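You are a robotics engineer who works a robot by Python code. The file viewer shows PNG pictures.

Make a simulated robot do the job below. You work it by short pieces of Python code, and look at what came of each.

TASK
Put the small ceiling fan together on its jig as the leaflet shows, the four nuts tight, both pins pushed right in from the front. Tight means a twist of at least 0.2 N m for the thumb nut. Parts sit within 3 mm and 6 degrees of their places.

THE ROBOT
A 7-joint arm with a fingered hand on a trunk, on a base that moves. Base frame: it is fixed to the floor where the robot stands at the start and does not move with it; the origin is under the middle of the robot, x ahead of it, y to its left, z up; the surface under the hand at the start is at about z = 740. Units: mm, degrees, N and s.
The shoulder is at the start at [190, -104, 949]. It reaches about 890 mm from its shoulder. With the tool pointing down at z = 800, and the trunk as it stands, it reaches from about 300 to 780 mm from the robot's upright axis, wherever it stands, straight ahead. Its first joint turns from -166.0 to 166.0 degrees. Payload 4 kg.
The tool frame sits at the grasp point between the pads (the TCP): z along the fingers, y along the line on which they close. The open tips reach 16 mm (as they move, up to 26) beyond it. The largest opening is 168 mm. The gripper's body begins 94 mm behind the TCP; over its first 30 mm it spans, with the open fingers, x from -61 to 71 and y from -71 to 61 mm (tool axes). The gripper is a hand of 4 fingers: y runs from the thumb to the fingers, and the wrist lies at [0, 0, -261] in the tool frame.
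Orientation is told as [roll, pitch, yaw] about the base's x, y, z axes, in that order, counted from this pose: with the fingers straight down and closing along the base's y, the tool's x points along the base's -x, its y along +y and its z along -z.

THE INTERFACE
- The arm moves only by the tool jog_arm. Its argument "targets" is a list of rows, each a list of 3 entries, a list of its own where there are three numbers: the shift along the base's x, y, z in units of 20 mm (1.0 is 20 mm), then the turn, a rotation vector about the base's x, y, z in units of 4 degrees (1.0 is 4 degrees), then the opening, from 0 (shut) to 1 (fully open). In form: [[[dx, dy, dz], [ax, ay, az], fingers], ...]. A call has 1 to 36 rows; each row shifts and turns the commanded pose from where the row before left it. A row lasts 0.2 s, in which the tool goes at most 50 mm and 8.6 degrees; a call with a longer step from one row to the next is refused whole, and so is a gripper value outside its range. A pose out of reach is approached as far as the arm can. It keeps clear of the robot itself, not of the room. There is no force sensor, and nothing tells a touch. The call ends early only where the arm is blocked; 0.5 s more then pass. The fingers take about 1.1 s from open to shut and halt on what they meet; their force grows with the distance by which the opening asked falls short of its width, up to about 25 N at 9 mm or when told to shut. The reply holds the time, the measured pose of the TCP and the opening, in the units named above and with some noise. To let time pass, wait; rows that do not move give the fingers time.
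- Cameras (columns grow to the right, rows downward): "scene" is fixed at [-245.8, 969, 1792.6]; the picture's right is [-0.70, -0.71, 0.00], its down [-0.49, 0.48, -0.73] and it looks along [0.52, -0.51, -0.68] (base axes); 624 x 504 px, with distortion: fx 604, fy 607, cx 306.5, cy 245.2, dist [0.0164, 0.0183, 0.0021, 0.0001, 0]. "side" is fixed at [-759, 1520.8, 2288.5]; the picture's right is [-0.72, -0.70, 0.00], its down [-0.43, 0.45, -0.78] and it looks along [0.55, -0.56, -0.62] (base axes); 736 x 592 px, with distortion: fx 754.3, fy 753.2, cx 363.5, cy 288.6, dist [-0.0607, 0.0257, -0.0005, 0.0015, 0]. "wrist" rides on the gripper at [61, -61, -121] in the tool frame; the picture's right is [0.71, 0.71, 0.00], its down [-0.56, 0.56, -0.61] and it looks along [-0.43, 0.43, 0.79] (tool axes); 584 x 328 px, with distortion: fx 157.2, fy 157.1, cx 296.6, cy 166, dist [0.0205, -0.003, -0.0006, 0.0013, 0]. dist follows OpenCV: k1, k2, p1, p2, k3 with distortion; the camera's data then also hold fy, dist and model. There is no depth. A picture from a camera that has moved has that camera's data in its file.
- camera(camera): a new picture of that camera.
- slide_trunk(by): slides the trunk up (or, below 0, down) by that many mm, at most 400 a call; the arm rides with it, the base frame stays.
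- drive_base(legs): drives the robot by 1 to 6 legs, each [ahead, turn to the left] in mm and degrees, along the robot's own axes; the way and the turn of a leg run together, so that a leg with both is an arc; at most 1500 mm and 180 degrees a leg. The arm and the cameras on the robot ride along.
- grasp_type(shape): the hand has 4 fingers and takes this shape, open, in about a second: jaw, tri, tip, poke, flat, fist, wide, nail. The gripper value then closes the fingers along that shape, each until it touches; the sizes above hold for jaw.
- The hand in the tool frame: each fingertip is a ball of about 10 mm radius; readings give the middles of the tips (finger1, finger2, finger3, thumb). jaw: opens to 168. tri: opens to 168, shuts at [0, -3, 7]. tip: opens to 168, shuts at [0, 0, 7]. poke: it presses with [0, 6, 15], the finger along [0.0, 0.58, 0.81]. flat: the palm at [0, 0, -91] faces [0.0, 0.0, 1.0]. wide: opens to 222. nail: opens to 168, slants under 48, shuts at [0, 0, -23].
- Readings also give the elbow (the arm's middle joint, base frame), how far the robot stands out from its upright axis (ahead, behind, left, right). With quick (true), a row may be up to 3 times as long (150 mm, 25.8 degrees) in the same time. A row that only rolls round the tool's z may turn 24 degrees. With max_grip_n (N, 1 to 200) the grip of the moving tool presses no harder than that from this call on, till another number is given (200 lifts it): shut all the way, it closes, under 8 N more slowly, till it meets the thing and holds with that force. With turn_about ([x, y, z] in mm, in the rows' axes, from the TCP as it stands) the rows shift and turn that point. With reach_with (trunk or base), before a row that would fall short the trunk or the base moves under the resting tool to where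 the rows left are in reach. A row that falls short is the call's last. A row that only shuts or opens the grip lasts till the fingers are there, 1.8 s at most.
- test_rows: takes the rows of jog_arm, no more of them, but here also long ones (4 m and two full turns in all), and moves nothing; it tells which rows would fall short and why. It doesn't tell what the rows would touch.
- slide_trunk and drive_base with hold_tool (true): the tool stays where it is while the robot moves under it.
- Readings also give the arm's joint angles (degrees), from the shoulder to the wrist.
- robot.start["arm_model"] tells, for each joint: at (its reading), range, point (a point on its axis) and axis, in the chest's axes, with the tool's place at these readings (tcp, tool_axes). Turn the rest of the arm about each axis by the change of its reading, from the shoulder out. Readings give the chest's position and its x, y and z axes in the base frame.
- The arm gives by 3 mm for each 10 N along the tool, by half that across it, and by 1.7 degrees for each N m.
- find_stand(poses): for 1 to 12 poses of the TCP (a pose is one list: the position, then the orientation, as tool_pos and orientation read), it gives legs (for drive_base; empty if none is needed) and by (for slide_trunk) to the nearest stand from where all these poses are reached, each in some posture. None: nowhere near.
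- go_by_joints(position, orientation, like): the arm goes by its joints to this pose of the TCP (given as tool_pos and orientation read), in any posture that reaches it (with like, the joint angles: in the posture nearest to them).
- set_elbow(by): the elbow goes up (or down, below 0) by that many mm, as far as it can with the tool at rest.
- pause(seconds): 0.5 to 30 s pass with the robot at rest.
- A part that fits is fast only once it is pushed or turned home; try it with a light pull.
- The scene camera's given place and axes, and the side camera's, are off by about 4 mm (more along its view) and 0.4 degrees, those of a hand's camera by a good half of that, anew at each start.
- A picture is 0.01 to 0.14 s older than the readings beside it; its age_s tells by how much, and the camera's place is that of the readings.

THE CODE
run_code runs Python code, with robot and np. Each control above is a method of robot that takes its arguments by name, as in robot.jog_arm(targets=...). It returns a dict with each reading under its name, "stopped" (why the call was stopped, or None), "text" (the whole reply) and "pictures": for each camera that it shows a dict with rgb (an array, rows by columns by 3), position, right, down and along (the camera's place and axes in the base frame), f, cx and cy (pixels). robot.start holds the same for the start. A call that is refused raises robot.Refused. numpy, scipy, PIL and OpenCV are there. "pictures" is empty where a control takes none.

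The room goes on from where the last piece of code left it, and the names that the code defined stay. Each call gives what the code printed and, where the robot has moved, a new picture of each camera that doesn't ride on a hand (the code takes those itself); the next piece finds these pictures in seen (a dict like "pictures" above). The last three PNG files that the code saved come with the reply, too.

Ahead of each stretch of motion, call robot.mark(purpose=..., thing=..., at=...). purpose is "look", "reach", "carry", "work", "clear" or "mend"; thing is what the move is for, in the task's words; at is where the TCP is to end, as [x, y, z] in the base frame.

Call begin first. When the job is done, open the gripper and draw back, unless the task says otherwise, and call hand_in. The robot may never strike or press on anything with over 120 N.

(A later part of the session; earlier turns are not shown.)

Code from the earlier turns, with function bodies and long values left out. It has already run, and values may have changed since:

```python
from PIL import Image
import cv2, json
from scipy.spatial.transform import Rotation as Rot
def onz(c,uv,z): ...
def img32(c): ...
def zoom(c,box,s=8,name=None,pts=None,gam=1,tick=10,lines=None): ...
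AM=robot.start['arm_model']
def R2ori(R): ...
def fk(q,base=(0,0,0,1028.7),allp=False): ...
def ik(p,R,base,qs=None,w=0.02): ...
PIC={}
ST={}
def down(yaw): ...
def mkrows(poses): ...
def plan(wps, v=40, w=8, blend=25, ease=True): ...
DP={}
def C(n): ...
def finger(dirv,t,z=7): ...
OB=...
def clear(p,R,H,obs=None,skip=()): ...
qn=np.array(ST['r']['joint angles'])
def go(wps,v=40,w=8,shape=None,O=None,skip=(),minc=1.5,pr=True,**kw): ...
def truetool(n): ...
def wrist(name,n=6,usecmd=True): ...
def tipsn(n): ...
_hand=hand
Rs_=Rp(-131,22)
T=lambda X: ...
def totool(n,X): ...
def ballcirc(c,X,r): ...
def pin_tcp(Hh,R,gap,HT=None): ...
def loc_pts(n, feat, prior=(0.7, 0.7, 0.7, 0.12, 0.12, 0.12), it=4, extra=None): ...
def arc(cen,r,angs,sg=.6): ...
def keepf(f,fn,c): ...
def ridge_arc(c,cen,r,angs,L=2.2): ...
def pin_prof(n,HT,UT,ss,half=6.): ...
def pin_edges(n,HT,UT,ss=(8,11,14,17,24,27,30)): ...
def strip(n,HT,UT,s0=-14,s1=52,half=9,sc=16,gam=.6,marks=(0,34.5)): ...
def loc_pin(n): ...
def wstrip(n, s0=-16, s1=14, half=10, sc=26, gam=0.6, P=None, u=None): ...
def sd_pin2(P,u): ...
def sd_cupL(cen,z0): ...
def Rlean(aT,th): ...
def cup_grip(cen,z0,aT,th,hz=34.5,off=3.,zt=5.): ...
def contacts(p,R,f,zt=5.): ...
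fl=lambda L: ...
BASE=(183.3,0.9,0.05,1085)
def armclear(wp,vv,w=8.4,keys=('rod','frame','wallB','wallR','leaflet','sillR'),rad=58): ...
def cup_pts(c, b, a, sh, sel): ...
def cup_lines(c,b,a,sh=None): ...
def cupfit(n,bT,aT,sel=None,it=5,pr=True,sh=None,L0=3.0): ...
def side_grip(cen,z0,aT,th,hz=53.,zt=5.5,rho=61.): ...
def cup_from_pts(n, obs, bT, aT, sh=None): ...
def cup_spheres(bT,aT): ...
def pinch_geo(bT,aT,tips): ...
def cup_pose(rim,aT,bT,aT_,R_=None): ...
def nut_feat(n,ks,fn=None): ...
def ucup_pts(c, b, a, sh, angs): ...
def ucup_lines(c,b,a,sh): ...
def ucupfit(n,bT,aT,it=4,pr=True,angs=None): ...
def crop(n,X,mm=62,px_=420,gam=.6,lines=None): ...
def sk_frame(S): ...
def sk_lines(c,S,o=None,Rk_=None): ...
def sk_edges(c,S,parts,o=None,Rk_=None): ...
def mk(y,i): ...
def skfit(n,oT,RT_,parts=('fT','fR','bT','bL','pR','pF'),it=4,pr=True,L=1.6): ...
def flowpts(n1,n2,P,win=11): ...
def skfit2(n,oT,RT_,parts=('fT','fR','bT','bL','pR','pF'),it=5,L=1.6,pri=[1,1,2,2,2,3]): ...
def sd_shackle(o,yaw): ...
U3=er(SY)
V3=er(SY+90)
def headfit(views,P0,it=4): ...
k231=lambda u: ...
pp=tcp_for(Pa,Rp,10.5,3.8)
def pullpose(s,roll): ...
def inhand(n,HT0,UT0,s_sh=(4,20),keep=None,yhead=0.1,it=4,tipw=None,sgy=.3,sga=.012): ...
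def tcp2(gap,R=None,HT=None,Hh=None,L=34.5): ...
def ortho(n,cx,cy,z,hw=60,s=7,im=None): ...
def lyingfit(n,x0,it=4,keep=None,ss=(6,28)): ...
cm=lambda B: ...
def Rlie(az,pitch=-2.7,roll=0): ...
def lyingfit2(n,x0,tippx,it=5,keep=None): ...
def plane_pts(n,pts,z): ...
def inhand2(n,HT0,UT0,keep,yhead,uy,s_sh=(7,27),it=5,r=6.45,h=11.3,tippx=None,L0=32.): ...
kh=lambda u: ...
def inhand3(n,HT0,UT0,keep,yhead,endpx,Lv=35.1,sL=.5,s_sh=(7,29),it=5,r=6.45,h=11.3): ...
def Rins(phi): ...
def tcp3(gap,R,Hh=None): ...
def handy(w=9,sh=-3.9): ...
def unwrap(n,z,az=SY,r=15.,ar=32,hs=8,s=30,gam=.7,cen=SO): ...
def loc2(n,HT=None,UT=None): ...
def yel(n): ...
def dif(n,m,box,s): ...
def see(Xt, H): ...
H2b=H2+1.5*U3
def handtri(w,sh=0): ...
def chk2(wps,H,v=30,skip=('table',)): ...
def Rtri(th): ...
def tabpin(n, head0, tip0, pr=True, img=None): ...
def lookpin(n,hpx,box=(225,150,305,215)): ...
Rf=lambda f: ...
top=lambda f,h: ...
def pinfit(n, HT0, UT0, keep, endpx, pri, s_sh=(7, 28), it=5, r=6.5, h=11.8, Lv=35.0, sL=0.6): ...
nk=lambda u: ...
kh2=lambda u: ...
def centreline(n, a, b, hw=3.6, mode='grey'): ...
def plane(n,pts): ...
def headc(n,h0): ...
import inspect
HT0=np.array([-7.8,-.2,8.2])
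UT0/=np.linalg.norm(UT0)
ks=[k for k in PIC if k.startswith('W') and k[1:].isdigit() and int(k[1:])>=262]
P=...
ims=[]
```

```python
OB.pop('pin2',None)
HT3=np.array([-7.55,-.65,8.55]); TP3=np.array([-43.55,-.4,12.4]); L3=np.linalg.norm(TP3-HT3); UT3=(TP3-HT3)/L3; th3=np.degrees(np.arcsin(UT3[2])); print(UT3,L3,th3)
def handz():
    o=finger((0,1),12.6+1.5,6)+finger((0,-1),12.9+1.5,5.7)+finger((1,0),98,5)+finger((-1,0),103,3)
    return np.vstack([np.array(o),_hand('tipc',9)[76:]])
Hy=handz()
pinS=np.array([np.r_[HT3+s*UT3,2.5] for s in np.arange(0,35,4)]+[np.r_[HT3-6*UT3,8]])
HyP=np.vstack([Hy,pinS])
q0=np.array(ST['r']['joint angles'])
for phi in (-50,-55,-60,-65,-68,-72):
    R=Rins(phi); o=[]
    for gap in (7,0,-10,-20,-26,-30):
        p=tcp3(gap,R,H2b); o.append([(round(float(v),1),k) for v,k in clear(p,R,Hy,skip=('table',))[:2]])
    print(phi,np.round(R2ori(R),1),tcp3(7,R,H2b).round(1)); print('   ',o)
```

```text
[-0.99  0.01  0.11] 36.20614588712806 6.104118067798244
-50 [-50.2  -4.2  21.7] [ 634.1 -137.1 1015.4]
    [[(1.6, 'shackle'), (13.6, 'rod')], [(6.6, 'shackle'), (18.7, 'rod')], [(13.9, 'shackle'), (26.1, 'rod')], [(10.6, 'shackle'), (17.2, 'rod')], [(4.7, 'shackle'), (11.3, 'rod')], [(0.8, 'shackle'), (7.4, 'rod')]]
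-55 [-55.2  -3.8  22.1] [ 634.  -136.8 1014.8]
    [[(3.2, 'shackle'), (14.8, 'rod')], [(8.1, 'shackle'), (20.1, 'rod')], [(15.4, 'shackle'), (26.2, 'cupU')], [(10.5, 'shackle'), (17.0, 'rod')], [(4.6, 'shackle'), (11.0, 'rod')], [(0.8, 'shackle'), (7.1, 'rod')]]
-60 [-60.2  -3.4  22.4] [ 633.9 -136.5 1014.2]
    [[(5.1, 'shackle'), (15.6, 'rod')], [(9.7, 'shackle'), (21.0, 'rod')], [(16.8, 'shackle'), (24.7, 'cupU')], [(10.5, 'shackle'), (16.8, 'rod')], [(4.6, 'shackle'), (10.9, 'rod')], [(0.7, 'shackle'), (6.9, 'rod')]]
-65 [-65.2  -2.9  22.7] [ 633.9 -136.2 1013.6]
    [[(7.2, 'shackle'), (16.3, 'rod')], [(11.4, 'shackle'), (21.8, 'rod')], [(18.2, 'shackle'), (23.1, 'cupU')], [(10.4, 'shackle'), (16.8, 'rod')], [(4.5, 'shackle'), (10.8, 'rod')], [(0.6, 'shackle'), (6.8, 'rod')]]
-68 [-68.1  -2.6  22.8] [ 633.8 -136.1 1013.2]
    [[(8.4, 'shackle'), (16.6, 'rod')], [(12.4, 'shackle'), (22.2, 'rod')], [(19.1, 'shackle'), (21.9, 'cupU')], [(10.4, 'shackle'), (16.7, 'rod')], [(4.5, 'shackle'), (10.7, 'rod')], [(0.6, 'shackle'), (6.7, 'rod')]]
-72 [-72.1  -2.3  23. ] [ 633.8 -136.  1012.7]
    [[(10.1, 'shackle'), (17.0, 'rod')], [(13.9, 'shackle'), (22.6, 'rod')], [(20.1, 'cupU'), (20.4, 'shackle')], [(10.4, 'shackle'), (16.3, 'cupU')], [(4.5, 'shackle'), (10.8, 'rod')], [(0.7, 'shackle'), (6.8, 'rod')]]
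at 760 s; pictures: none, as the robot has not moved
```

```python
RI=Rins(-63); pS=tcp3(9,RI,H2b)+np.array([1,.5,.5])
R0=ST['cR']; rv=Rot.from_matrix(RI@R0.T).as_rotvec(); print(np.degrees(np.linalg.norm(rv)),rv/np.linalg.norm(rv))
Rf=lambda f:Rot.from_rotvec(rv*f).as_matrix()@R0
Z=np.array([0,0,1.])
wp=[(ST['cp']+[0,0,18],None,None),(ST['cp']+[0,0,85],None,None),(np.array([528,-140,930.]),Rf(.36),None),(np.array([575,-95,1000.]),Rf(.8),None),(pS+32*V3-14*U3+6*Z,RI,None),(pS,None,None)]
vv=[9,26,26,26,24,14]
print(chk2(wp,HyP,v=vv))
print(armclear(wp,np.array(vv),w=6.5))
ps=plan(wp,vv,6.5); print(len(ps))
print(robot.test_rows(targets=mkrows(ps))['text'][:400])
q=q0.copy()
for p_,R_,g_ in ps:
    q,e=ik(p_,R_,BASE,q); print(p_.round(0),np.round(R2ori(R_),0),q.round(0),[(round(float(v),1),k) for v,k in clear(p_,R_,HyP,skip=('table',))[:2]])
```

```text
109.70588259302635 [-0.59  0.25  0.77]
[('shackle', 5.8), ('rod', 12.1), ('cupU', 22.6), ('bladeFR', 23.5), ('bladeFL', 25.1), ('post2', 41.6)]
({'rod': 29.4, 'frame': 152.2, 'wallB': 177.2, 'wallR': -37.5, 'leaflet': 243.5, 'sillR': -16.8}, array([  95., -133.,   65.,  145.,  -77.,   76.,   37.]))
25
every row is in reach
fingertips at the last pose, as now bent (base frame): [[544.0, -177.0, 1005.0], [633.0, -135.0, 998.0], [733.0, -94.0, 1019.0], [636.0, -147.0, 1022.0]]
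[ 509. -179.  772.] [0. 0. 0.] [ 143. -133.  116.   69.  -82.   14.   57.] [(37.3, 'bladeFR'), (38.9, 'bladeFL')]
[ 509. -179.  781.] [0. 0. 0.] [ 143. -133.  116.   68.  -82.   13.   56.] [(33.8, 'bladeFR'), (36.0, 'bladeFL')]
[ 509. -179.  798.] [0. 0. 0.] [ 144. -133.  115.   68.  -82.   13.   56.] [(27.0, 'bladeFR'), (30.8, 'bladeFL')]
[ 509. -179.  824.] [0. 0. 0.] [ 143. -133.  105.   80.  -82.   14.   57.] [(23.7, 'bladeFR'), (25.1, 'bladeFL')]
[ 509. -179.  850.] [0. 0. 0.] [ 142. -133.   95.   90.  -82.   14.   57.] [(30.9, 'bladeFL'), (35.1, 'bladeFR')]
[ 512. -173.  864.] [-3.  2.  5.] [ 138. -133.   88.   99.  -82.   19.   59.] [(35.6, 'bladeFL'), (47.0, 'bladeFR')]
[ 515. -166.  877.] [-7.  4.  9.] [ 132. -133.   82.  107.  -82.   23.   61.] [(41.2, 'bladeFL'), (60.0, 'post1')]
[ 518. -160.  890.] [-10.   6.  14.] [ 127. -133.   76.  114.  -82.   28.   63.] [(48.3, 'bladeFL'), (66.8, 'post1')]
[ 521. -154.  902.] [-14.   9.  19.] [ 122. -133.   71.  122.  -82.   32.   65.] [(56.6, 'bladeFL'), (74.8, 'post1')]
[ 524. -147.  915.] [-17.  12.  23.] [ 116. -133.   66.  129.  -82.   36.   67.] [(66.0, 'bladeFL'), (80.6, 'cupU')]
[ 527. -141.  928.] [-20.  15.  27.] [ 111. -133.   61.  137.  -82.   40.   69.] [(73.0, 'cupU'), (76.3, 'bladeFL')]
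[ 533. -135.  938.] [-22.  18.  32.] [ 106. -133.   59.  142.  -82.   44.   70.] [(57.4, 'cupU'), (82.0, 'shackle')]
[ 540. -129.  947.] [-25.  22.  36.] [ 103. -133.   58.  145.  -82.   47.   70.] [(41.4, 'cupU'), (65.8, 'shackle')]
[ 546. -123.  957.] [-27.  25.  40.] [ 101. -133.   59.  145.  -82.   49.   68.] [(28.4, 'cupU'), (48.9, 'shackle')]
[ 552. -117.  966.] [-29.  29.  44.] [  99. -133.   61.  145.  -82.   52.   66.] [(22.6, 'cupU'), (32.4, 'shackle')]
[ 559. -111.  976.] [-30.  33.  48.] [  97. -133.   62.  145.  -82.   54.   64.] [(18.4, 'shackle'), (22.3, 'rod')]
[ 565. -105.  985.] [-32.  37.  52.] [  95. -133.   62.  145.  -81.   56.   60.] [(10.1, 'shackle'), (13.9, 'rod')]
[571. -99. 994.] [-33.  41.  57.] [  93. -133.   62.  145.  -77.   58.   54.] [(11.3, 'shackle'), (14.8, 'rod')]
[ 579.  -97. 1002.] [-34.  45.  61.] [  91. -133.   62.  145.  -75.   61.   49.] [(16.0, 'shackle'), (19.4, 'rod')]
[ 590. -101. 1008.] [-34.  49.  66.] [  91. -133.   62.  145.  -73.   65.   44.] [(18.0, 'shackle'), (21.4, 'rod')]
[ 600. -106. 1014.] [-34.  53.  71.] [  91. -133.   63.  145.  -73.   68.   40.] [(20.5, 'shackle'), (25.6, 'rod')]
[ 610. -110. 1020.] [-33.  57.  76.] [  91. -133.   63.  145.  -73.   72.   35.] [(22.1, 'shackle'), (30.3, 'rod')]
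[ 619. -121. 1018.] [-33.  57.  76.] [  92. -133.   64.  145.  -75.   74.   36.] [(13.7, 'shackle'), (22.8, 'rod')]
[ 628. -131. 1015.] [-33.  57.  76.] [  94. -133.   65.  145.  -77.   76.   37.] [(8.0, 'shackle'), (15.5, 'rod')]
[ 633. -136. 1014.] [-33.  57.  76.] [  95. -133.   65.  145.  -77.   76.   37.] [(5.8, 'shackle'), (12.1, 'rod')]
at 760 s; pictures: scene, side
```

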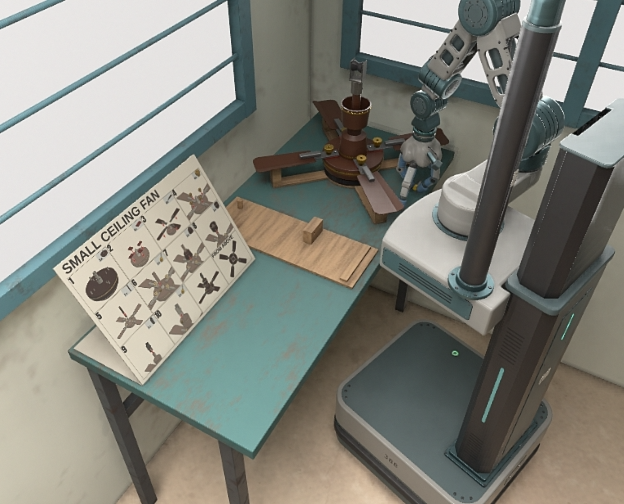

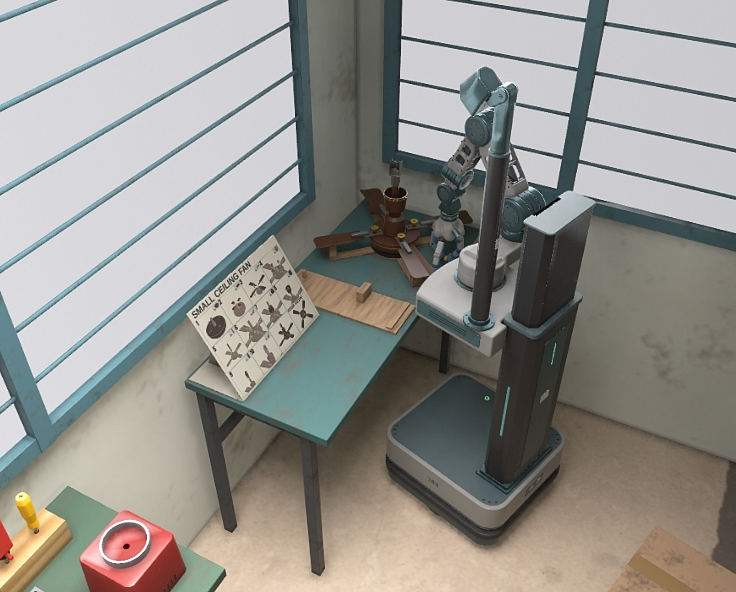

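```python
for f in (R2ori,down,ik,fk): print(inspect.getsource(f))
import types
names=['R0','Z','Rf','rv','pS','P','q0','ks','RI','pinS','HyP','X','a','b','ims','tp','PD5','TP3','handz']
for k,f in list(globals().items()):
    if isinstance(f,types.FunctionType):
        def allnames(co):
            o=set(co.co_names)
            for c_ in co.co_consts:
                if isinstance(c_,types.CodeType): o|=allnames(c_)
            return o
        u=allnames(f.__code__)&set(names)
        if u: print(k,u)
```

```text
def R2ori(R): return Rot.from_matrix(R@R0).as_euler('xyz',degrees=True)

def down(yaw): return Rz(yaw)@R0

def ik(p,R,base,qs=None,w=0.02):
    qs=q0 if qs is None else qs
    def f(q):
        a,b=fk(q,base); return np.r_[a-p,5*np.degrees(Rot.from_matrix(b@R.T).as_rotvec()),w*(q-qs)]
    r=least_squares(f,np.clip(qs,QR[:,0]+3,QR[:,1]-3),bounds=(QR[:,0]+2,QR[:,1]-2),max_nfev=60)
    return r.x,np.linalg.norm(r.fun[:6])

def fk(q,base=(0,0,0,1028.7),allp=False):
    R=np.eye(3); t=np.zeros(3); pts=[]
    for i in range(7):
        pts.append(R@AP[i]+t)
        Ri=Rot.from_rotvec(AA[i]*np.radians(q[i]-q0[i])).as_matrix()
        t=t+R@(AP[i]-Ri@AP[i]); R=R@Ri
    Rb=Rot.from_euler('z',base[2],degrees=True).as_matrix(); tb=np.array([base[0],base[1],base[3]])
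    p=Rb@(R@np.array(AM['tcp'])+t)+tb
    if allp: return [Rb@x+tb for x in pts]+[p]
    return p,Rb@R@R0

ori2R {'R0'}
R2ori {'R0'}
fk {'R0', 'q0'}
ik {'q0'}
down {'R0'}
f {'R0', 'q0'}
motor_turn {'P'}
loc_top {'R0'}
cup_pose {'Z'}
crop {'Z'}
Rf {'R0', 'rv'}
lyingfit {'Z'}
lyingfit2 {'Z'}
at 760 s; pictures: none, as the robot has not moved
```

```python
R0=np.diag([-1.,1,-1]); print(AM.keys())
js=AM['joints'] if 'joints' in AM else None
q0=np.array([j['at'] for j in js]); print(q0)
qn=np.array(ST['r']['joint angles']); pp,RR=fk(qn,BASE); print(pp.round(1),R2ori(RR).round(1),ST['r']['tool_pos'],ST['r']['orientation'],R2ori(ST['cR']).round(2))
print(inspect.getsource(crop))
Rs_=ST['cR'].copy(); RI=Rins(-63); pS=tcp3(9,RI,H2b)+np.array([1,.5,.5])
rvC=Rot.from_matrix(RI@Rs_.T).as_rotvec(); RfC=lambda f:Rot.from_rotvec(rvC*f).as_matrix()@Rs_
wp=[(ST['cp']+[0,0,18],None,None),(ST['cp']+[0,0,85],None,None),(np.array([520,-135,930.]),RfC(.33),None),(np.array([562,-88,1000.]),RfC(.78),None),(pS+32*V3-14*U3+6*Z,RI,None),(pS,None,None)]
vv=[9,26,26,26,24,14]
print(chk2(wp,HyP,v=vv)); print(armclear(wp,np.array(vv),w=6.5))
ps=plan(wp,vv,6.5); q=qn.copy()
for p_,R_,g_ in ps:
    q,e=ik(p_,R_,BASE,q); print(p_.round(0),np.round(R2ori(R_),0),q.round(0),[(round(float(v),1),k) for v,k in clear(p_,R_,HyP,skip=('table',))[:2]])
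```

```text
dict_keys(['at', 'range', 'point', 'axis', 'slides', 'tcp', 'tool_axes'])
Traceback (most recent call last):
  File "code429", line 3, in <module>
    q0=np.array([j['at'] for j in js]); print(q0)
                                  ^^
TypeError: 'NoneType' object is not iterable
at 760 s; pictures: none, as the robot has not moved
```

```python
q0=np.array(AM['at'],float); print(q0,AM['tool_axes'])
qn=np.array(ST['r']['joint angles']); pp,RR=fk(qn,BASE); print(pp.round(1),R2ori(RR).round(1),ST['r']['tool_pos'],ST['r']['orientation'],R2ori(ST['cR']).round(2))
Rs_=ST['cR'].copy(); RI=Rins(-63); pS=tcp3(9,RI,H2b)+np.array([1,.5,.5])
rvC=Rot.from_matrix(RI@Rs_.T).as_rotvec(); RfC=lambda f:Rot.from_rotvec(rvC*f).as_matrix()@Rs_
wp=[(ST['cp']+[0,0,18],None,None),(ST['cp']+[0,0,85],None,None),(np.array([520,-135,930.]),RfC(.33),None),(np.array([562,-88,1000.]),RfC(.78),None),(pS+32*V3-14*U3+6*Z,RI,None),(pS,None,None)]
vv=[9,26,26,26,24,14]
print(chk2(wp,HyP,v=vv)); print(armclear(wp,np.array(vv),w=6.5))
ps=plan(wp,vv,6.5); q=qn.copy()
for p_,R_,g_ in ps:
    q,e=ik(p_,R_,BASE,q); print(p_.round(0),np.round(R2ori(R_),0),q.round(0),[(round(float(v),1),k) for v,k in clear(p_,R_,HyP,skip=('table',))[:2]])
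```

```text
[ 38.58 -21.75   1.5   88.51 -28.22  89.99 -78.6 ] [[-1.0, 0.0001, 0.0], [0.0001, 1.0, 0.0001], [0.0, 0.0001, -1.0]]
[ 508.6 -178.4  770.5] [ -0.   -0.4 -74.4] [508.8, -179.0, 766.2] [0.0, -0.4, -74.6] [  0.    0.  -74.3]
[('shackle', 5.8), ('rod', 12.1), ('bladeFR', 23.5), ('bladeFL', 25.1), ('cupU', 28.4), ('post2', 41.6)]
({'rod': 109.4, 'frame': 290.8, 'wallB': 315.8, 'wallR': 189.0, 'leaflet': 315.2, 'sillR': 174.0}, array([  36., -101.,   15.,  142.,   75.,   46.,  -93.]))
[ 509. -179.  772.] [  0.   0. -74.] [ 92. -89.  29. 135.  -0.  16. -19.] [(37.3, 'bladeFR'), (38.9, 'bladeFL')]
[ 509. -179.  781.] [  0.   0. -74.] [ 92. -89.  27. 136.  -0.  18. -19.] [(33.8, 'bladeFR'), (36.0, 'bladeFL')]
[ 509. -179.  798.] [  0.   0. -74.] [ 92. -89.  23. 136.  -0.  21. -19.] [(27.0, 'bladeFR'), (30.8, 'bladeFL')]
[ 509. -179.  824.] [  0.   0. -74.] [ 93. -90.  17. 136.  -0.  27. -19.] [(23.7, 'bladeFR'), (25.1, 'bladeFL')]
[ 509. -179.  850.] [  0.   0. -74.] [ 93. -90.  12. 135.  -0.  32. -19.] [(30.9, 'bladeFL'), (35.1, 'bladeFR')]
[ 511. -171.  865.] [ -3.  -3. -70.] [ 90. -93.   9. 135.   4.  37. -20.] [(35.7, 'bladeFL'), (48.8, 'bladeFR')]
[ 513. -164.  879.] [ -6.  -6. -64.] [ 87. -97.   7. 135.   9.  41. -21.] [(41.9, 'bladeFL'), (60.5, 'post1')]
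[ 515. -156.  893.] [ -9.  -8. -59.] [  83. -100.    6.  134.   15.   46.  -23.] [(49.7, 'bladeFL'), (67.9, 'post1')]
[ 517. -148.  907.] [-12. -11. -53.] [  79. -103.    5.  134.   20.   50.  -26.] [(58.8, 'bladeFL'), (76.5, 'post1')]
[ 519. -140.  921.] [-16. -13. -48.] [  75. -105.    4.  133.   26.   54.  -30.] [(69.0, 'bladeFL'), (86.3, 'post1')]
[ 522. -133.  933.] [-20. -14. -42.] [  71. -108.    4.  132.   33.   57.  -34.] [(74.4, 'cupU'), (78.7, 'bladeFL')]
[ 527. -127.  942.] [-24. -15. -36.] [  66. -109.    5.  132.   39.   60.  -39.] [(58.5, 'cupU'), (84.2, 'shackle')]
[ 533. -120.  952.] [-29. -16. -30.] [  61. -109.    6.  132.   45.   61.  -45.] [(43.9, 'cupU'), (68.0, 'shackle')]
[ 539. -114.  961.] [-33. -16. -23.] [  57. -110.    7.  132.   51.   63.  -50.] [(32.5, 'cupU'), (51.6, 'shackle')]
[ 544. -108.  970.] [-37. -16. -17.] [  52. -110.    8.  132.   56.   64.  -56.] [(28.4, 'cupU'), (37.3, 'shackle')]
[ 550. -102.  979.] [-41. -15. -11.] [  47. -110.    9.  133.   61.   65.  -62.] [(26.6, 'shackle'), (30.5, 'rod')]
[555. -96. 988.] [-46. -14.  -5.] [  43. -110.   10.  133.   66.   65.  -67.] [(22.1, 'shackle'), (25.9, 'rod')]
[561. -90. 998.] [-50. -13.   1.] [  39. -110.   11.  134.   71.   65.  -73.] [(22.1, 'shackle'), (28.8, 'rod')]
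[ 572.  -92. 1004.] [-53. -11.   7.] [  36. -109.   12.  136.   73.   63.  -78.] [(23.1, 'shackle'), (27.0, 'rod')]
[ 585.  -98. 1010.] [-57.  -8.  12.] [  35. -108.   12.  138.   75.   60.  -83.] [(22.0, 'shackle'), (25.4, 'rod')]
[ 598. -104. 1015.] [-60.  -6.  18.] [  34. -107.   13.  140.   76.   57.  -88.] [(22.3, 'shackle'), (27.1, 'rod')]
[ 610. -110. 1020.] [-63.  -3.  23.] [  33. -107.   13.  143.   77.   53.  -91.] [(22.1, 'shackle'), (30.3, 'rod')]
[ 619. -121. 1018.] [-63.  -3.  23.] [  35. -105.   14.  143.   76.   50.  -92.] [(13.7, 'shackle'), (22.8, 'rod')]
[ 628. -131. 1015.] [-63.  -3.  23.] [  36. -102.   14.  142.   75.   47.  -93.] [(8.0, 'shackle'), (15.5, 'rod')]
[ 633. -136. 1014.] [-63.  -3.  23.] [  36. -101.   15.  142.   75.   46.  -93.] [(5.8, 'shackle'), (12.1, 'rod')]
at 760 s; pictures: none, as the robot has not moved
```

```python
robot.mark(purpose="carry",thing="second pin",at=[float(x) for x in pS.round(1)])
r=go(wp,v=vv,w=6.5,max_grip_n=8)
wrist('W271',10)
n='W271'
loc_pts(n,nut_feat(n,['FR'])+nut_feat(n,['FL'],lambda u:u[:,0]<363))
print(PIC[n]['r']['fingertips'],PIC[n]['r']['grip_width'])
Image.fromarray(np.clip(img32(C(n)),0,255).astype(np.uint8)).resize((1168,656),Image.BICUBIC).save('a.png')
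p,R=truetool(n); c=C(n)
zoom(c,(235,135,315,205),s=12,gam=.6,name='b.png')
```

```text
t 765.6 pos [632.5, -136.7, 1013.4] ori [-63.2, -3.3, 22.6] w 0.0 stop None
   q [42.8, -107.1, 17.1, 137.0, 77.1, 45.5, -96.7] tips [[96.9, 0.6, 4.6], [0.6, 7.2, 7.4], [-97.2, 0.5, 4.8], [0.6, -5.5, 6.4]] trunk [-566.0, 24.0]
   cmd [ 632.98 -136.4  1014.31] [-63.16  -3.12  22.57] meas-cmd [-0.48 -0.3  -0.91]
W271 dp [ 0.09 -1.48 -0.32  0.07 -0.01  0.07] res [(-0.21, 0.11), (0.34, 0.83)] err [-0.1  -2.11 -1.03]
[[96.9, 0.6, 4.6], [0.6, 7.2, 7.4], [-97.2, 0.5, 4.8], [0.6, -5.5, 6.4]] 0.0
at 766 s; pictures: scene, side, a.png, b.png
```

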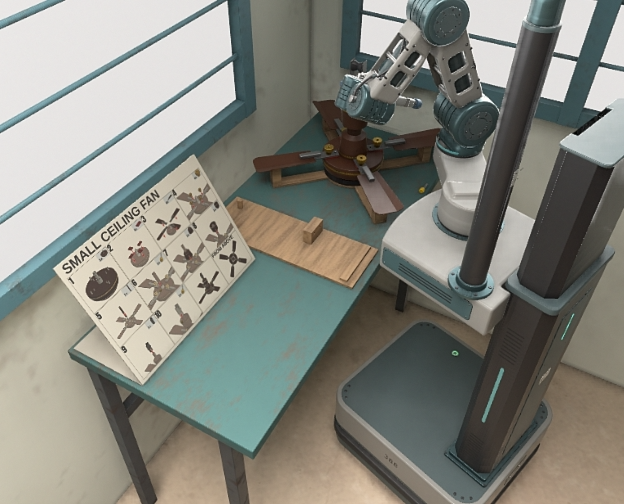

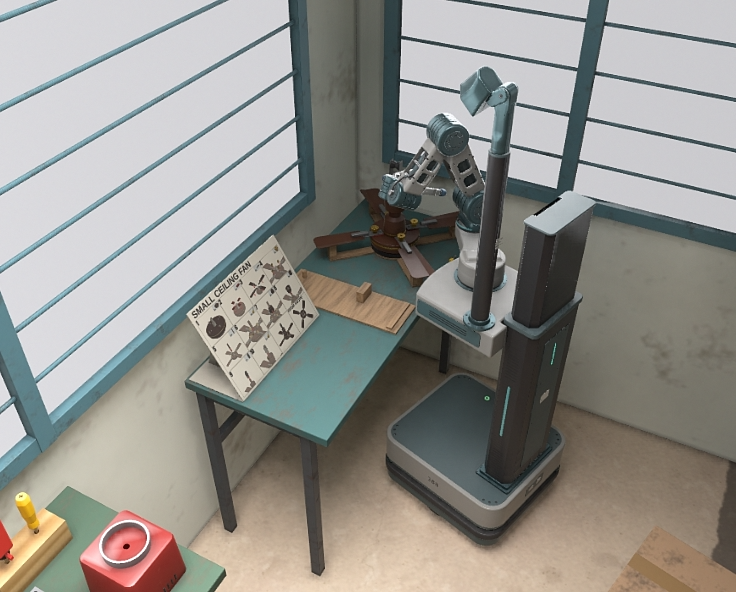

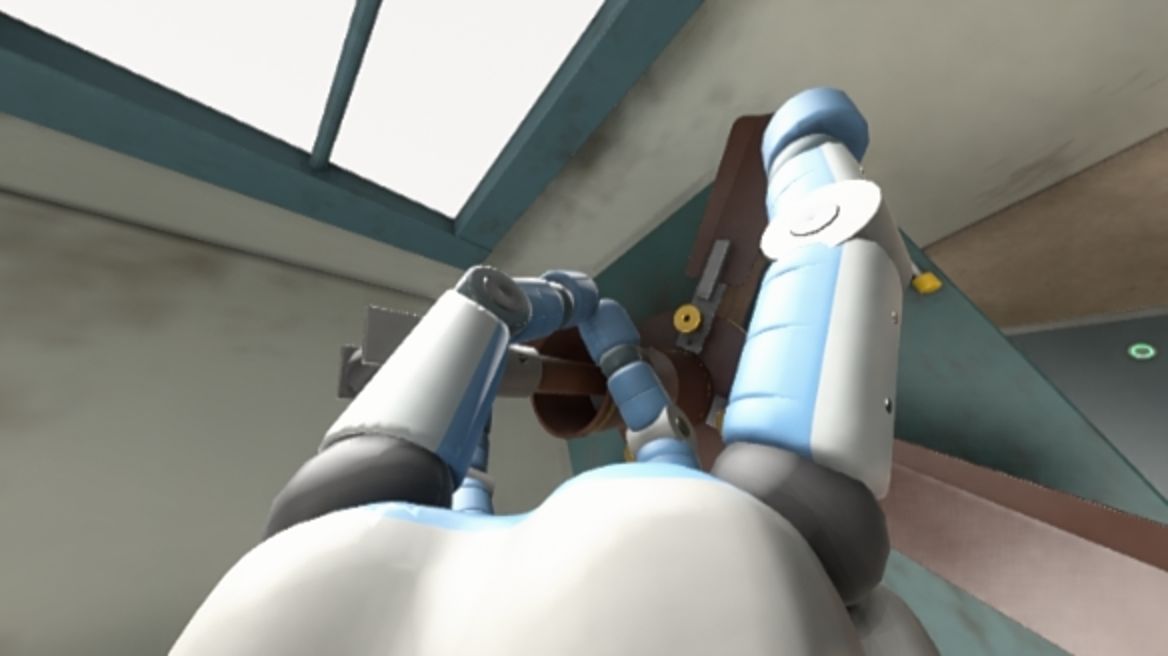

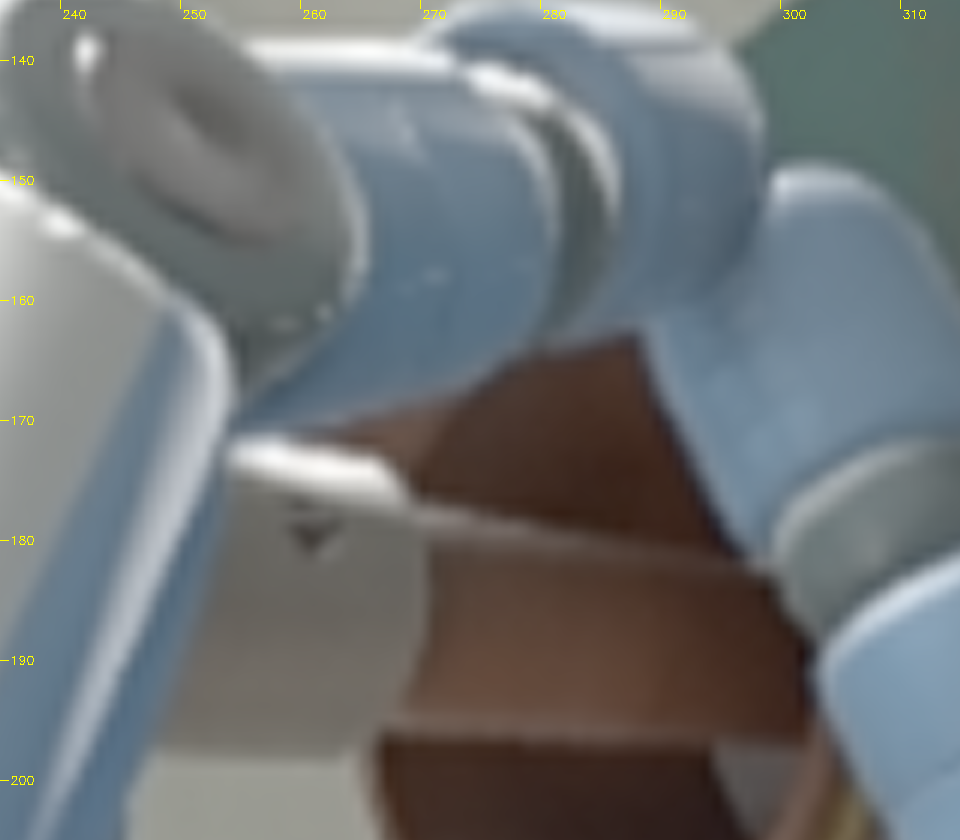

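```python
wrist('W272',10); n='W272'; DP[n]=DP['W271']
a=zoom(C('W271'),(440,115,490,160),s=12,gam=.7); b=zoom(C(n),(440,115,490,160),s=12,gam=.7)
Image.fromarray(np.hstack([a,b])).save('a.png')
for px,z in (((463.5,141.5),748.9),):
    X=onz(C(n),px,z); print(X,T(X))
sh={}
for k in PIC:
    if 'r' in PIC[k] and PIC[k]['r']: sh.setdefault(PIC[k]['r'].get('shape'),[]).append(k)
for s_,v in sh.items(): print(s_,v)
```

```text
[ 494.64 -193.27  748.9 ] [-216.3  -10.   748.9]
None ['W0']
tip ['W1', 'W2', 'W3', 'W4', 'W5', 'W6', 'W7', 'W8', 'W9', 'W10', 'W11', 'W12', 'W13', 'W14', 'W15', 'W16', 'W17', 'W18', 'W19', 'W20', 'W21', 'W22', 'W23', 'W24', 'W25', 'W26', 'W27', 'W28', 'W29', 'W30', 'W31', 'W32', 'W33', 'W34', 'W35', 'W36', 'W52', 'W53', 'W54', 'W55', 'W56', 'W57', 'W58', 'W59', 'W60', 'W61', 'W62', 'W63', 'W64', 'W65', 'W66', 'W67', 'W68', 'W69', 'W70', 'W71', 'W72', 'W73', 'W74', 'W75', 'W76', 'W77', 'W78', 'W79', 'W80', 'W81', 'W82', 'W83', 'W84', 'W88', 'W89', 'W90', 'W91', 'W92', 'W93', 'W94', 'W96', 'W97', 'W98', 'W99', 'W100', 'W101', 'W102', 'W103', 'W104', 'W105', 'W106', 'W107', 'W108', 'W109', 'W184', 'W185', 'W186', 'W187', 'W188', 'W189', 'W190', 'W191', 'W192', 'W193', 'W194', 'W195', 'W196', 'W197', 'W198', 'W230', 'W231', 'W232', 'W233', 'W234', 'W235', 'W236', 'W237', 'W239', 'W240', 'W241', 'W243', 'W244', 'W245', 'W246', 'W247', 'W248', 'W249', 'W250', 'W251', 'W252', 'W253', 'W254', 'W255', 'W267', 'W268', 'W269', 'W270', 'W271', 'W272']
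jaw ['W37', 'W38', 'W39', 'W40', 'W41', 'W42', 'W43', 'W44', 'W45', 'W46', 'W47', 'W48', 'W49', 'W50', 'W51', 'W85', 'W86', 'W87', 'W110', 'W111', 'W112', 'W113', 'W114', 'W115', 'W116', 'W117', 'W118', 'W119', 'W120', 'W121', 'W122', 'W123', 'W124', 'W125', 'W126', 'W127', 'W128', 'W129', 'W130', 'W131', 'W132', 'W133', 'W134', 'W135', 'W136', 'W137', 'W138', 'W139', 'W140', 'W141', 'W142', 'W143', 'W144', 'W145', 'W146', 'W147', 'W148', 'W149', 'W150', 'W151', 'W152', 'W153', 'W154', 'W155', 'W156', 'W157', 'W158', 'W159', 'W160', 'W161', 'W162', 'W163', 'W164', 'W165', 'W166', 'W167', 'W168', 'W169', 'W170', 'W171', 'W172', 'W173', 'W174', 'W175', 'W176', 'W177', 'W178', 'W179', 'W180', 'W181', 'W182', 'W183', 'W199', 'W200', 'W201', 'W202', 'W203', 'W204', 'W205', 'W206', 'W207', 'W208', 'W209', 'W210', 'W211', 'W212', 'W213', 'W214', 'W215', 'W216', 'W217', 'W218', 'W219', 'W220', 'W221', 'W222', 'W223', 'W224', 'W225', 'W226', 'W227', 'W228', 'W229', 'W259', 'W260', 'W261', 'W262', 'W263', 'W264', 'W265', 'W266']
nail ['W95']
tri ['W256', 'W257', 'W258']
at 766 s; pictures: a.png
```

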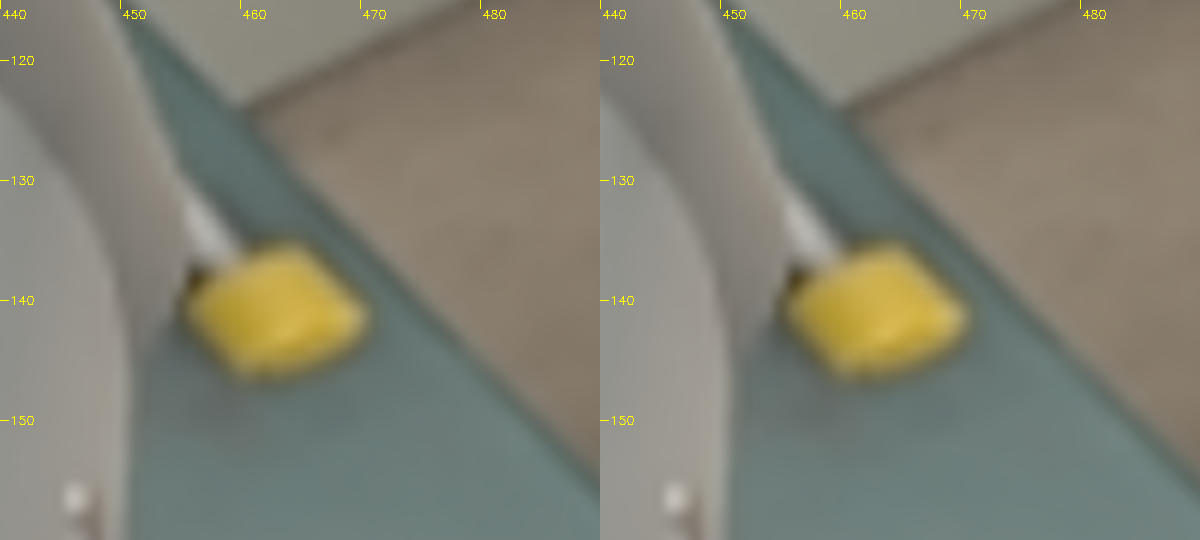

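```python
for k in ['W%d'%i for i in list(range(94,97))+list(range(184,199))+list(range(230,256))+[267,268,269,270]]:
    if k in PIC:
        r=PIC[k]['r']; print(k,round(r['time_s'],1),r['shape'],np.round(r['tool_pos'],0),np.round(r['orientation'],0),r['grip_width'],r['fingertips'])
Image.fromarray(np.clip(img32(C('W95')),0,255).astype(np.uint8)).resize((1168,656),Image.BICUBIC).save('a.png')
```

```text
W94 246.3 tip [ 745. -121.  924.] [  -0.   -0. -106.] 118.4 [[124.5, -0.1, -12.6], [-0.3, 68.9, 6.2], [-124.4, 0.8, -12.9], [0.3, -68.5, 7.6]]
W95 252.3 nail [346. 634. 810.] [ 0. -0. 17.] 25.7 [[124.5, 0.5, -12.4], [-0.2, 23.9, -22.7], [-123.7, 0.0, -13.3], [-0.2, -22.9, -22.8]]
W96 255.6 tip [330. 629. 762.] [ 0. -1. 16.] 28.2 [[124.5, 0.5, -12.4], [-0.6, 27.4, 8.7], [-123.7, 0.0, -13.3], [0.2, -24.3, 7.4]]
W184 569.6 tip [549. 119. 812.] [30. -7. 12.] 24.9 [[122.4, -0.3, -11.1], [1.0, 19.3, 5.5], [-123.2, -0.6, -11.9], [-0.4, -21.6, 6.3]]
W185 571.3 tip [554. 135. 781.] [31. -7. 12.] 24.8 [[123.8, 0.4, -13.0], [-0.9, 20.5, 5.8], [-124.4, 0.0, -11.6], [-0.1, -21.8, 7.8]]
W186 573.4 tip [554. 136. 781.] [31. -7. 12.] 20.1 [[99.7, -0.1, 3.8], [0.2, 12.4, 2.9], [-99.0, 0.0, 4.2], [0.1, -11.8, 2.5]]
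W187 575.4 tip [553. 137. 780.] [31. -7. 12.] 20.5 [[99.7, -0.1, 3.8], [0.0, 13.1, 2.9], [-99.0, 0.0, 4.2], [0.1, -13.1, 4.5]]
W188 578.3 tip [513. 126. 814.] [30. -7. 12.] 20.4 [[98.5, 0.1, 4.4], [0.0, 13.1, 2.9], [-97.2, 0.4, 5.3], [0.1, -13.1, 4.5]]
W189 581.9 tip [ 635. -139.  859.] [-34.  -7.  21.] 20.1 [[98.5, 0.1, 4.4], [-0.2, 11.9, 3.3], [-97.2, 0.4, 5.3], [0.1, -13.1, 4.5]]
W190 582.8 tip [ 640. -137.  860.] [-34.  -7.  21.] 20.1 [[98.5, 0.1, 4.4], [-0.2, 11.9, 3.3], [-97.2, 0.4, 5.3], [0.1, -13.1, 4.5]]
W191 584.3 tip [ 648. -133.  859.] [-34.  -7.  21.] 18.4 [[97.2, -0.5, 4.3], [0.2, 11.1, 3.2], [-97.2, 0.4, 5.3], [0.6, -14.7, 5.0]]
W192 586.5 tip [ 673. -128.  860.] [-34.  -7.  21.] 17.7 [[97.2, -0.5, 4.3], [-0.1, 11.9, 3.3], [-97.2, 0.4, 5.3], [-0.6, -14.1, 5.3]]
W193 587.9 tip [ 676. -126.  861.] [-34.  -7.  21.] 17.7 [[97.2, -0.5, 4.3], [0.7, 11.9, 4.3], [-97.2, 0.4, 5.3], [-0.3, -13.2, 4.4]]
W194 588.8 tip [ 675. -128.  862.] [-34.  -7.  21.] 17.7 [[97.2, -0.5, 4.3], [0.7, 11.9, 4.3], [-97.2, 0.4, 5.3], [-0.3, -13.2, 4.4]]
W195 589.7 tip [ 672. -128.  862.] [-34.  -7.  21.] 17.7 [[97.2, -0.5, 4.3], [0.7, 11.9, 4.3], [-97.2, 0.4, 5.3], [-0.3, -13.2, 4.4]]
W196 591.1 tip [ 679. -126.  862.] [-34.  -7.  21.] 17.7 [[97.2, -0.5, 4.3], [0.7, 11.9, 4.3], [-97.2, 0.4, 5.3], [0.4, -12.0, 3.8]]
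W197 592.3 tip [ 674. -128.  862.] [-34.  -7.  21.] 17.7 [[97.2, -0.5, 4.3], [0.7, 11.9, 4.3], [-97.2, 0.4, 5.3], [0.4, -12.0, 3.8]]
W198 596.5 tip [650. -95. 919.] [-34.  -7.  21.] 39.5 [[124.5, 0.1, -13.4], [-0.3, 29.2, 6.7], [-124.0, 0.5, -12.4], [0.3, -29.2, 7.4]]
W230 677.2 tip [ 680.  -92. 1114.] [ 0. -0. 17.] 168.0 [[122.8, 0.4, -11.5], [0.3, 93.3, 6.7], [-120.2, -0.3, -9.9], [-0.4, -92.9, 6.9]]
W231 680.6 tip [528. 192. 800.] [-45.  -7.  23.] 25.2 [[119.2, 0.0, -7.8], [-0.3, 10.3, -0.1], [-119.1, -0.6, -8.5], [0.3, -12.8, 1.9]]
W232 680.6 tip [528. 192. 800.] [-45.  -7.  23.] 25.2 [[119.2, 0.0, -7.8], [-0.3, 10.3, -0.1], [-119.1, -0.6, -8.5], [0.3, -12.8, 1.9]]
W233 681.9 tip [536. 182. 789.] [-45.  -7.  23.] 30.0 [[123.9, 0.5, -12.8], [-0.3, 23.2, 6.1], [-124.5, 0.6, -12.3], [0.0, -24.7, 7.4]]
W234 685.0 tip [542. 174. 779.] [-44.  -7.  23.] 10.0 [[111.5, -0.1, -2.1], [1.3, 13.2, 6.5], [-111.8, -0.3, -2.4], [0.3, -13.0, 6.1]]
W235 685.0 tip [542. 174. 779.] [-44.  -7.  23.] 10.0 [[111.5, -0.1, -2.1], [1.3, 13.2, 6.5], [-111.8, -0.3, -2.4], [0.3, -13.0, 6.1]]
W236 686.6 tip [519. 168. 778.] [-50.  -6.  24.] 10.0 [[97.3, 0.4, 5.3], [1.3, 13.2, 6.5], [-96.8, 0.6, 4.4], [0.3, -13.0, 6.1]]
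W237 690.7 tip [ 618. -103. 1011.] [-68.  -5.  29.] 2.4 [[119.2, 0.3, -9.6], [0.4, 9.1, 6.7], [-120.0, 0.3, -8.9], [0.4, -10.8, 6.6]]
W239 694.4 tip [525. 121. 817.] [ -0.  -0. -66.] 89.7 [[124.5, -0.3, -13.2], [0.5, 54.3, 7.3], [-123.8, -0.4, -12.8], [-0.4, -54.7, 7.4]]
W240 695.8 tip [618. 160. 812.] [ -0.  -0. -68.] 123.5 [[124.5, -0.3, -13.2], [0.1, 70.8, 7.1], [-123.8, -0.4, -12.8], [0.0, -69.9, 6.9]]
W241 698.7 tip [600. 157. 766.] [ -0.   0. -68.] 123.2 [[124.5, -0.3, -13.2], [0.1, 70.8, 7.1], [-123.8, -0.4, -12.8], [0.0, -69.9, 6.9]]
W243 701.4 tip [520. 114. 782.] [ -0.   3. -26.] 31.5 [[124.5, -0.3, -13.2], [-0.3, 25.0, 6.9], [-123.1, -0.1, -12.1], [-0.2, -25.0, 6.3]]
W244 701.4 tip [520. 114. 782.] [ -0.   3. -26.] 31.5 [[124.5, -0.3, -13.2], [-0.3, 25.0, 6.9], [-123.1, -0.1, -12.1], [-0.2, -25.0, 6.3]]
W245 703.0 tip [525. 117. 765.] [ -0.   3. -27.] 24.6 [[124.5, -0.3, -13.2], [0.6, 18.6, 5.4], [-123.3, 0.1, -13.3], [0.1, -21.5, 5.7]]
W246 704.1 tip [526. 117. 766.] [  0.   2. -27.] 12.3 [[124.5, -0.3, -13.2], [0.4, 11.6, 7.6], [-123.3, 0.1, -13.3], [0.3, -18.9, 6.3]]
W247 706.1 tip [524. 116. 774.] [ -0.   2. -27.] 11.9 [[98.4, 0.0, 4.8], [-0.4, 10.0, 6.0], [-97.8, -0.6, 4.7], [0.1, -17.8, 5.3]]
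W248 708.1 tip [524. 116. 774.] [ -0.   2. -27.] 11.9 [[98.4, 0.0, 4.8], [-0.4, 10.0, 6.0], [-97.8, -0.6, 4.7], [0.1, -17.8, 5.3]]
W249 712.7 tip [ 633. -137. 1012.] [-59.  -8.  29.] 10.6 [[98.4, 0.0, 4.8], [-0.4, 10.0, 6.0], [-97.8, -0.6, 4.7], [-0.2, -16.9, 5.1]]
W250 712.7 tip [ 633. -137. 1012.] [-59.  -8.  29.] 10.6 [[98.4, 0.0, 4.8], [-0.4, 10.0, 6.0], [-97.8, -0.6, 4.7], [-0.2, -16.9, 5.1]]
W251 713.5 tip [ 636. -132. 1013.] [-59.  -8.  29.] 9.6 [[98.4, 0.0, 4.8], [-0.4, 10.0, 6.0], [-97.8, -0.6, 4.7], [-0.2, -16.9, 5.1]]
W252 715.6 tip [ 646. -129. 1011.] [-59.  -8.  29.] 7.3 [[98.4, 0.0, 4.8], [0.3, 3.5, 2.9], [-97.8, -0.6, 4.7], [-0.3, -13.8, 5.0]]
W253 715.6 tip [ 646. -129. 1011.] [-59.  -8.  29.] 7.3 [[98.4, 0.0, 4.8], [0.3, 3.5, 2.9], [-97.8, -0.6, 4.7], [-0.3, -13.8, 5.0]]
W254 719.5 tip [669. -18. 964.] [ -4. -44.  46.] 25.4 [[123.9, -0.2, -12.9], [0.8, 22.4, 6.0], [-124.1, -0.2, -12.3], [-0.2, -21.9, 7.3]]
W255 722.1 tip [ 516. -163.  866.] [ 0. -0. 17.] 165.9 [[123.9, -0.2, -12.9], [0.5, 92.2, 6.7], [-124.1, -0.2, -12.3], [-0.3, -92.3, 7.2]]
W267 755.3 tip [ 508. -180.  770.] [  0.  -0. -75.] 36.0 [[124.1, -0.5, -12.4], [0.1, 29.7, 7.3], [-123.5, 0.2, -13.3], [-0.2, -27.1, 6.6]]
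W268 756.5 tip [ 508. -178.  758.] [  0.  -0. -75.] 32.3 [[125.5, 0.2, -13.4], [-0.3, 25.5, 6.5], [-123.5, 0.2, -13.3], [-0.5, -25.4, 7.3]]
W269 758.2 tip [ 509. -180.  758.] [  0.  -0. -75.] 3.3 [[123.7, -0.5, -13.1], [0.0, 14.3, 8.3], [-123.5, 0.2, -13.3], [0.2, -12.8, 7.3]]
W270 760.1 tip [ 509. -179.  766.] [  0.  -0. -75.] 8.6 [[98.8, 0.2, 5.1], [-0.1, 12.6, 6.1], [-108.7, 0.3, 0.4], [-0.9, -12.9, 5.5]]
at 766 s; pictures: a.png
```

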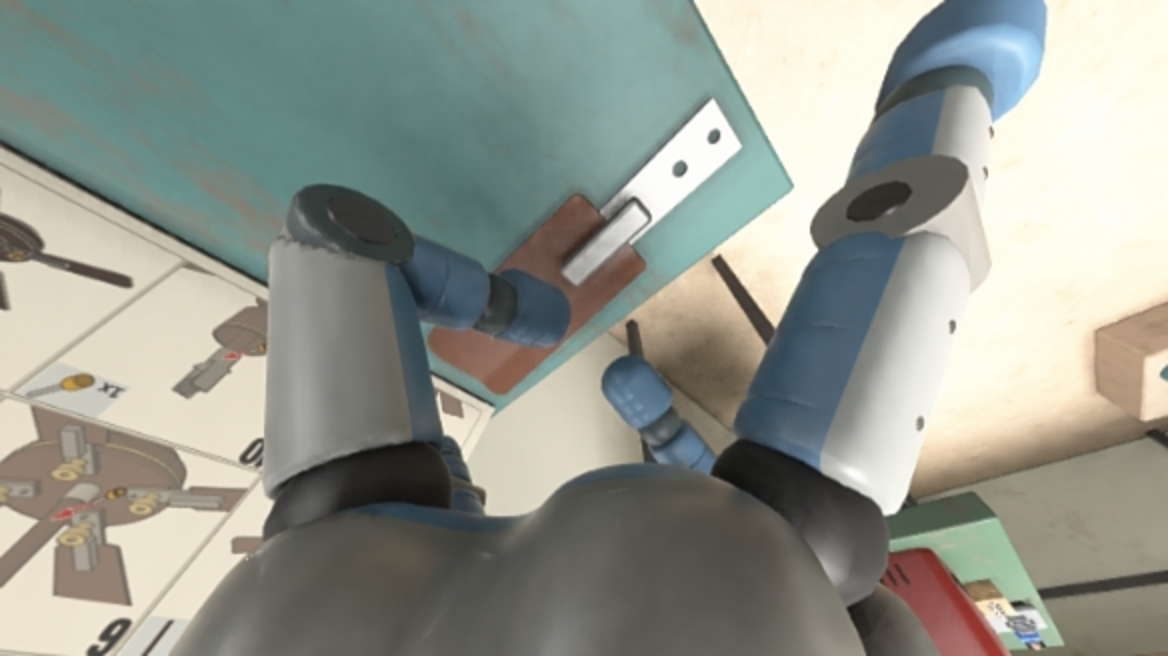

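```python
ks=['W185','W186','W187','W188','W189','W191','W234','W236','W246','W247','W249','W251']
ims=[]
for n in ks:
    c=C(n); tp=tipsn(n); a=zoom(c,(255,122,325,190),s=6,gam=.6,tick=0,lines=[ballcirc(c,tp[1],9.3),ballcirc(c,tp[3],9.3)]); cv2.putText(a,n,(5,15),0,.5,(0,255,255),1); ims.append(a)
Image.fromarray(np.vstack([np.hstack(ims[i:i+3]) for i in (0,3)])).save('a.png')
Image.fromarray(np.vstack([np.hstack(ims[i:i+3]) for i in (6,9)])).save('b.png')
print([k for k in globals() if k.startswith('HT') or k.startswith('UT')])
for k in ('HT','HT1','HT2','UT','UT1','UT2'):
    if k in globals(): print(k,globals()[k])
```

```text
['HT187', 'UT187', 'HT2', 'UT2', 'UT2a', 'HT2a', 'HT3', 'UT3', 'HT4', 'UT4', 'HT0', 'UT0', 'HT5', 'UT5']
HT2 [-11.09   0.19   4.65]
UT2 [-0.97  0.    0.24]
at 766 s; pictures: a.png, b.png
```

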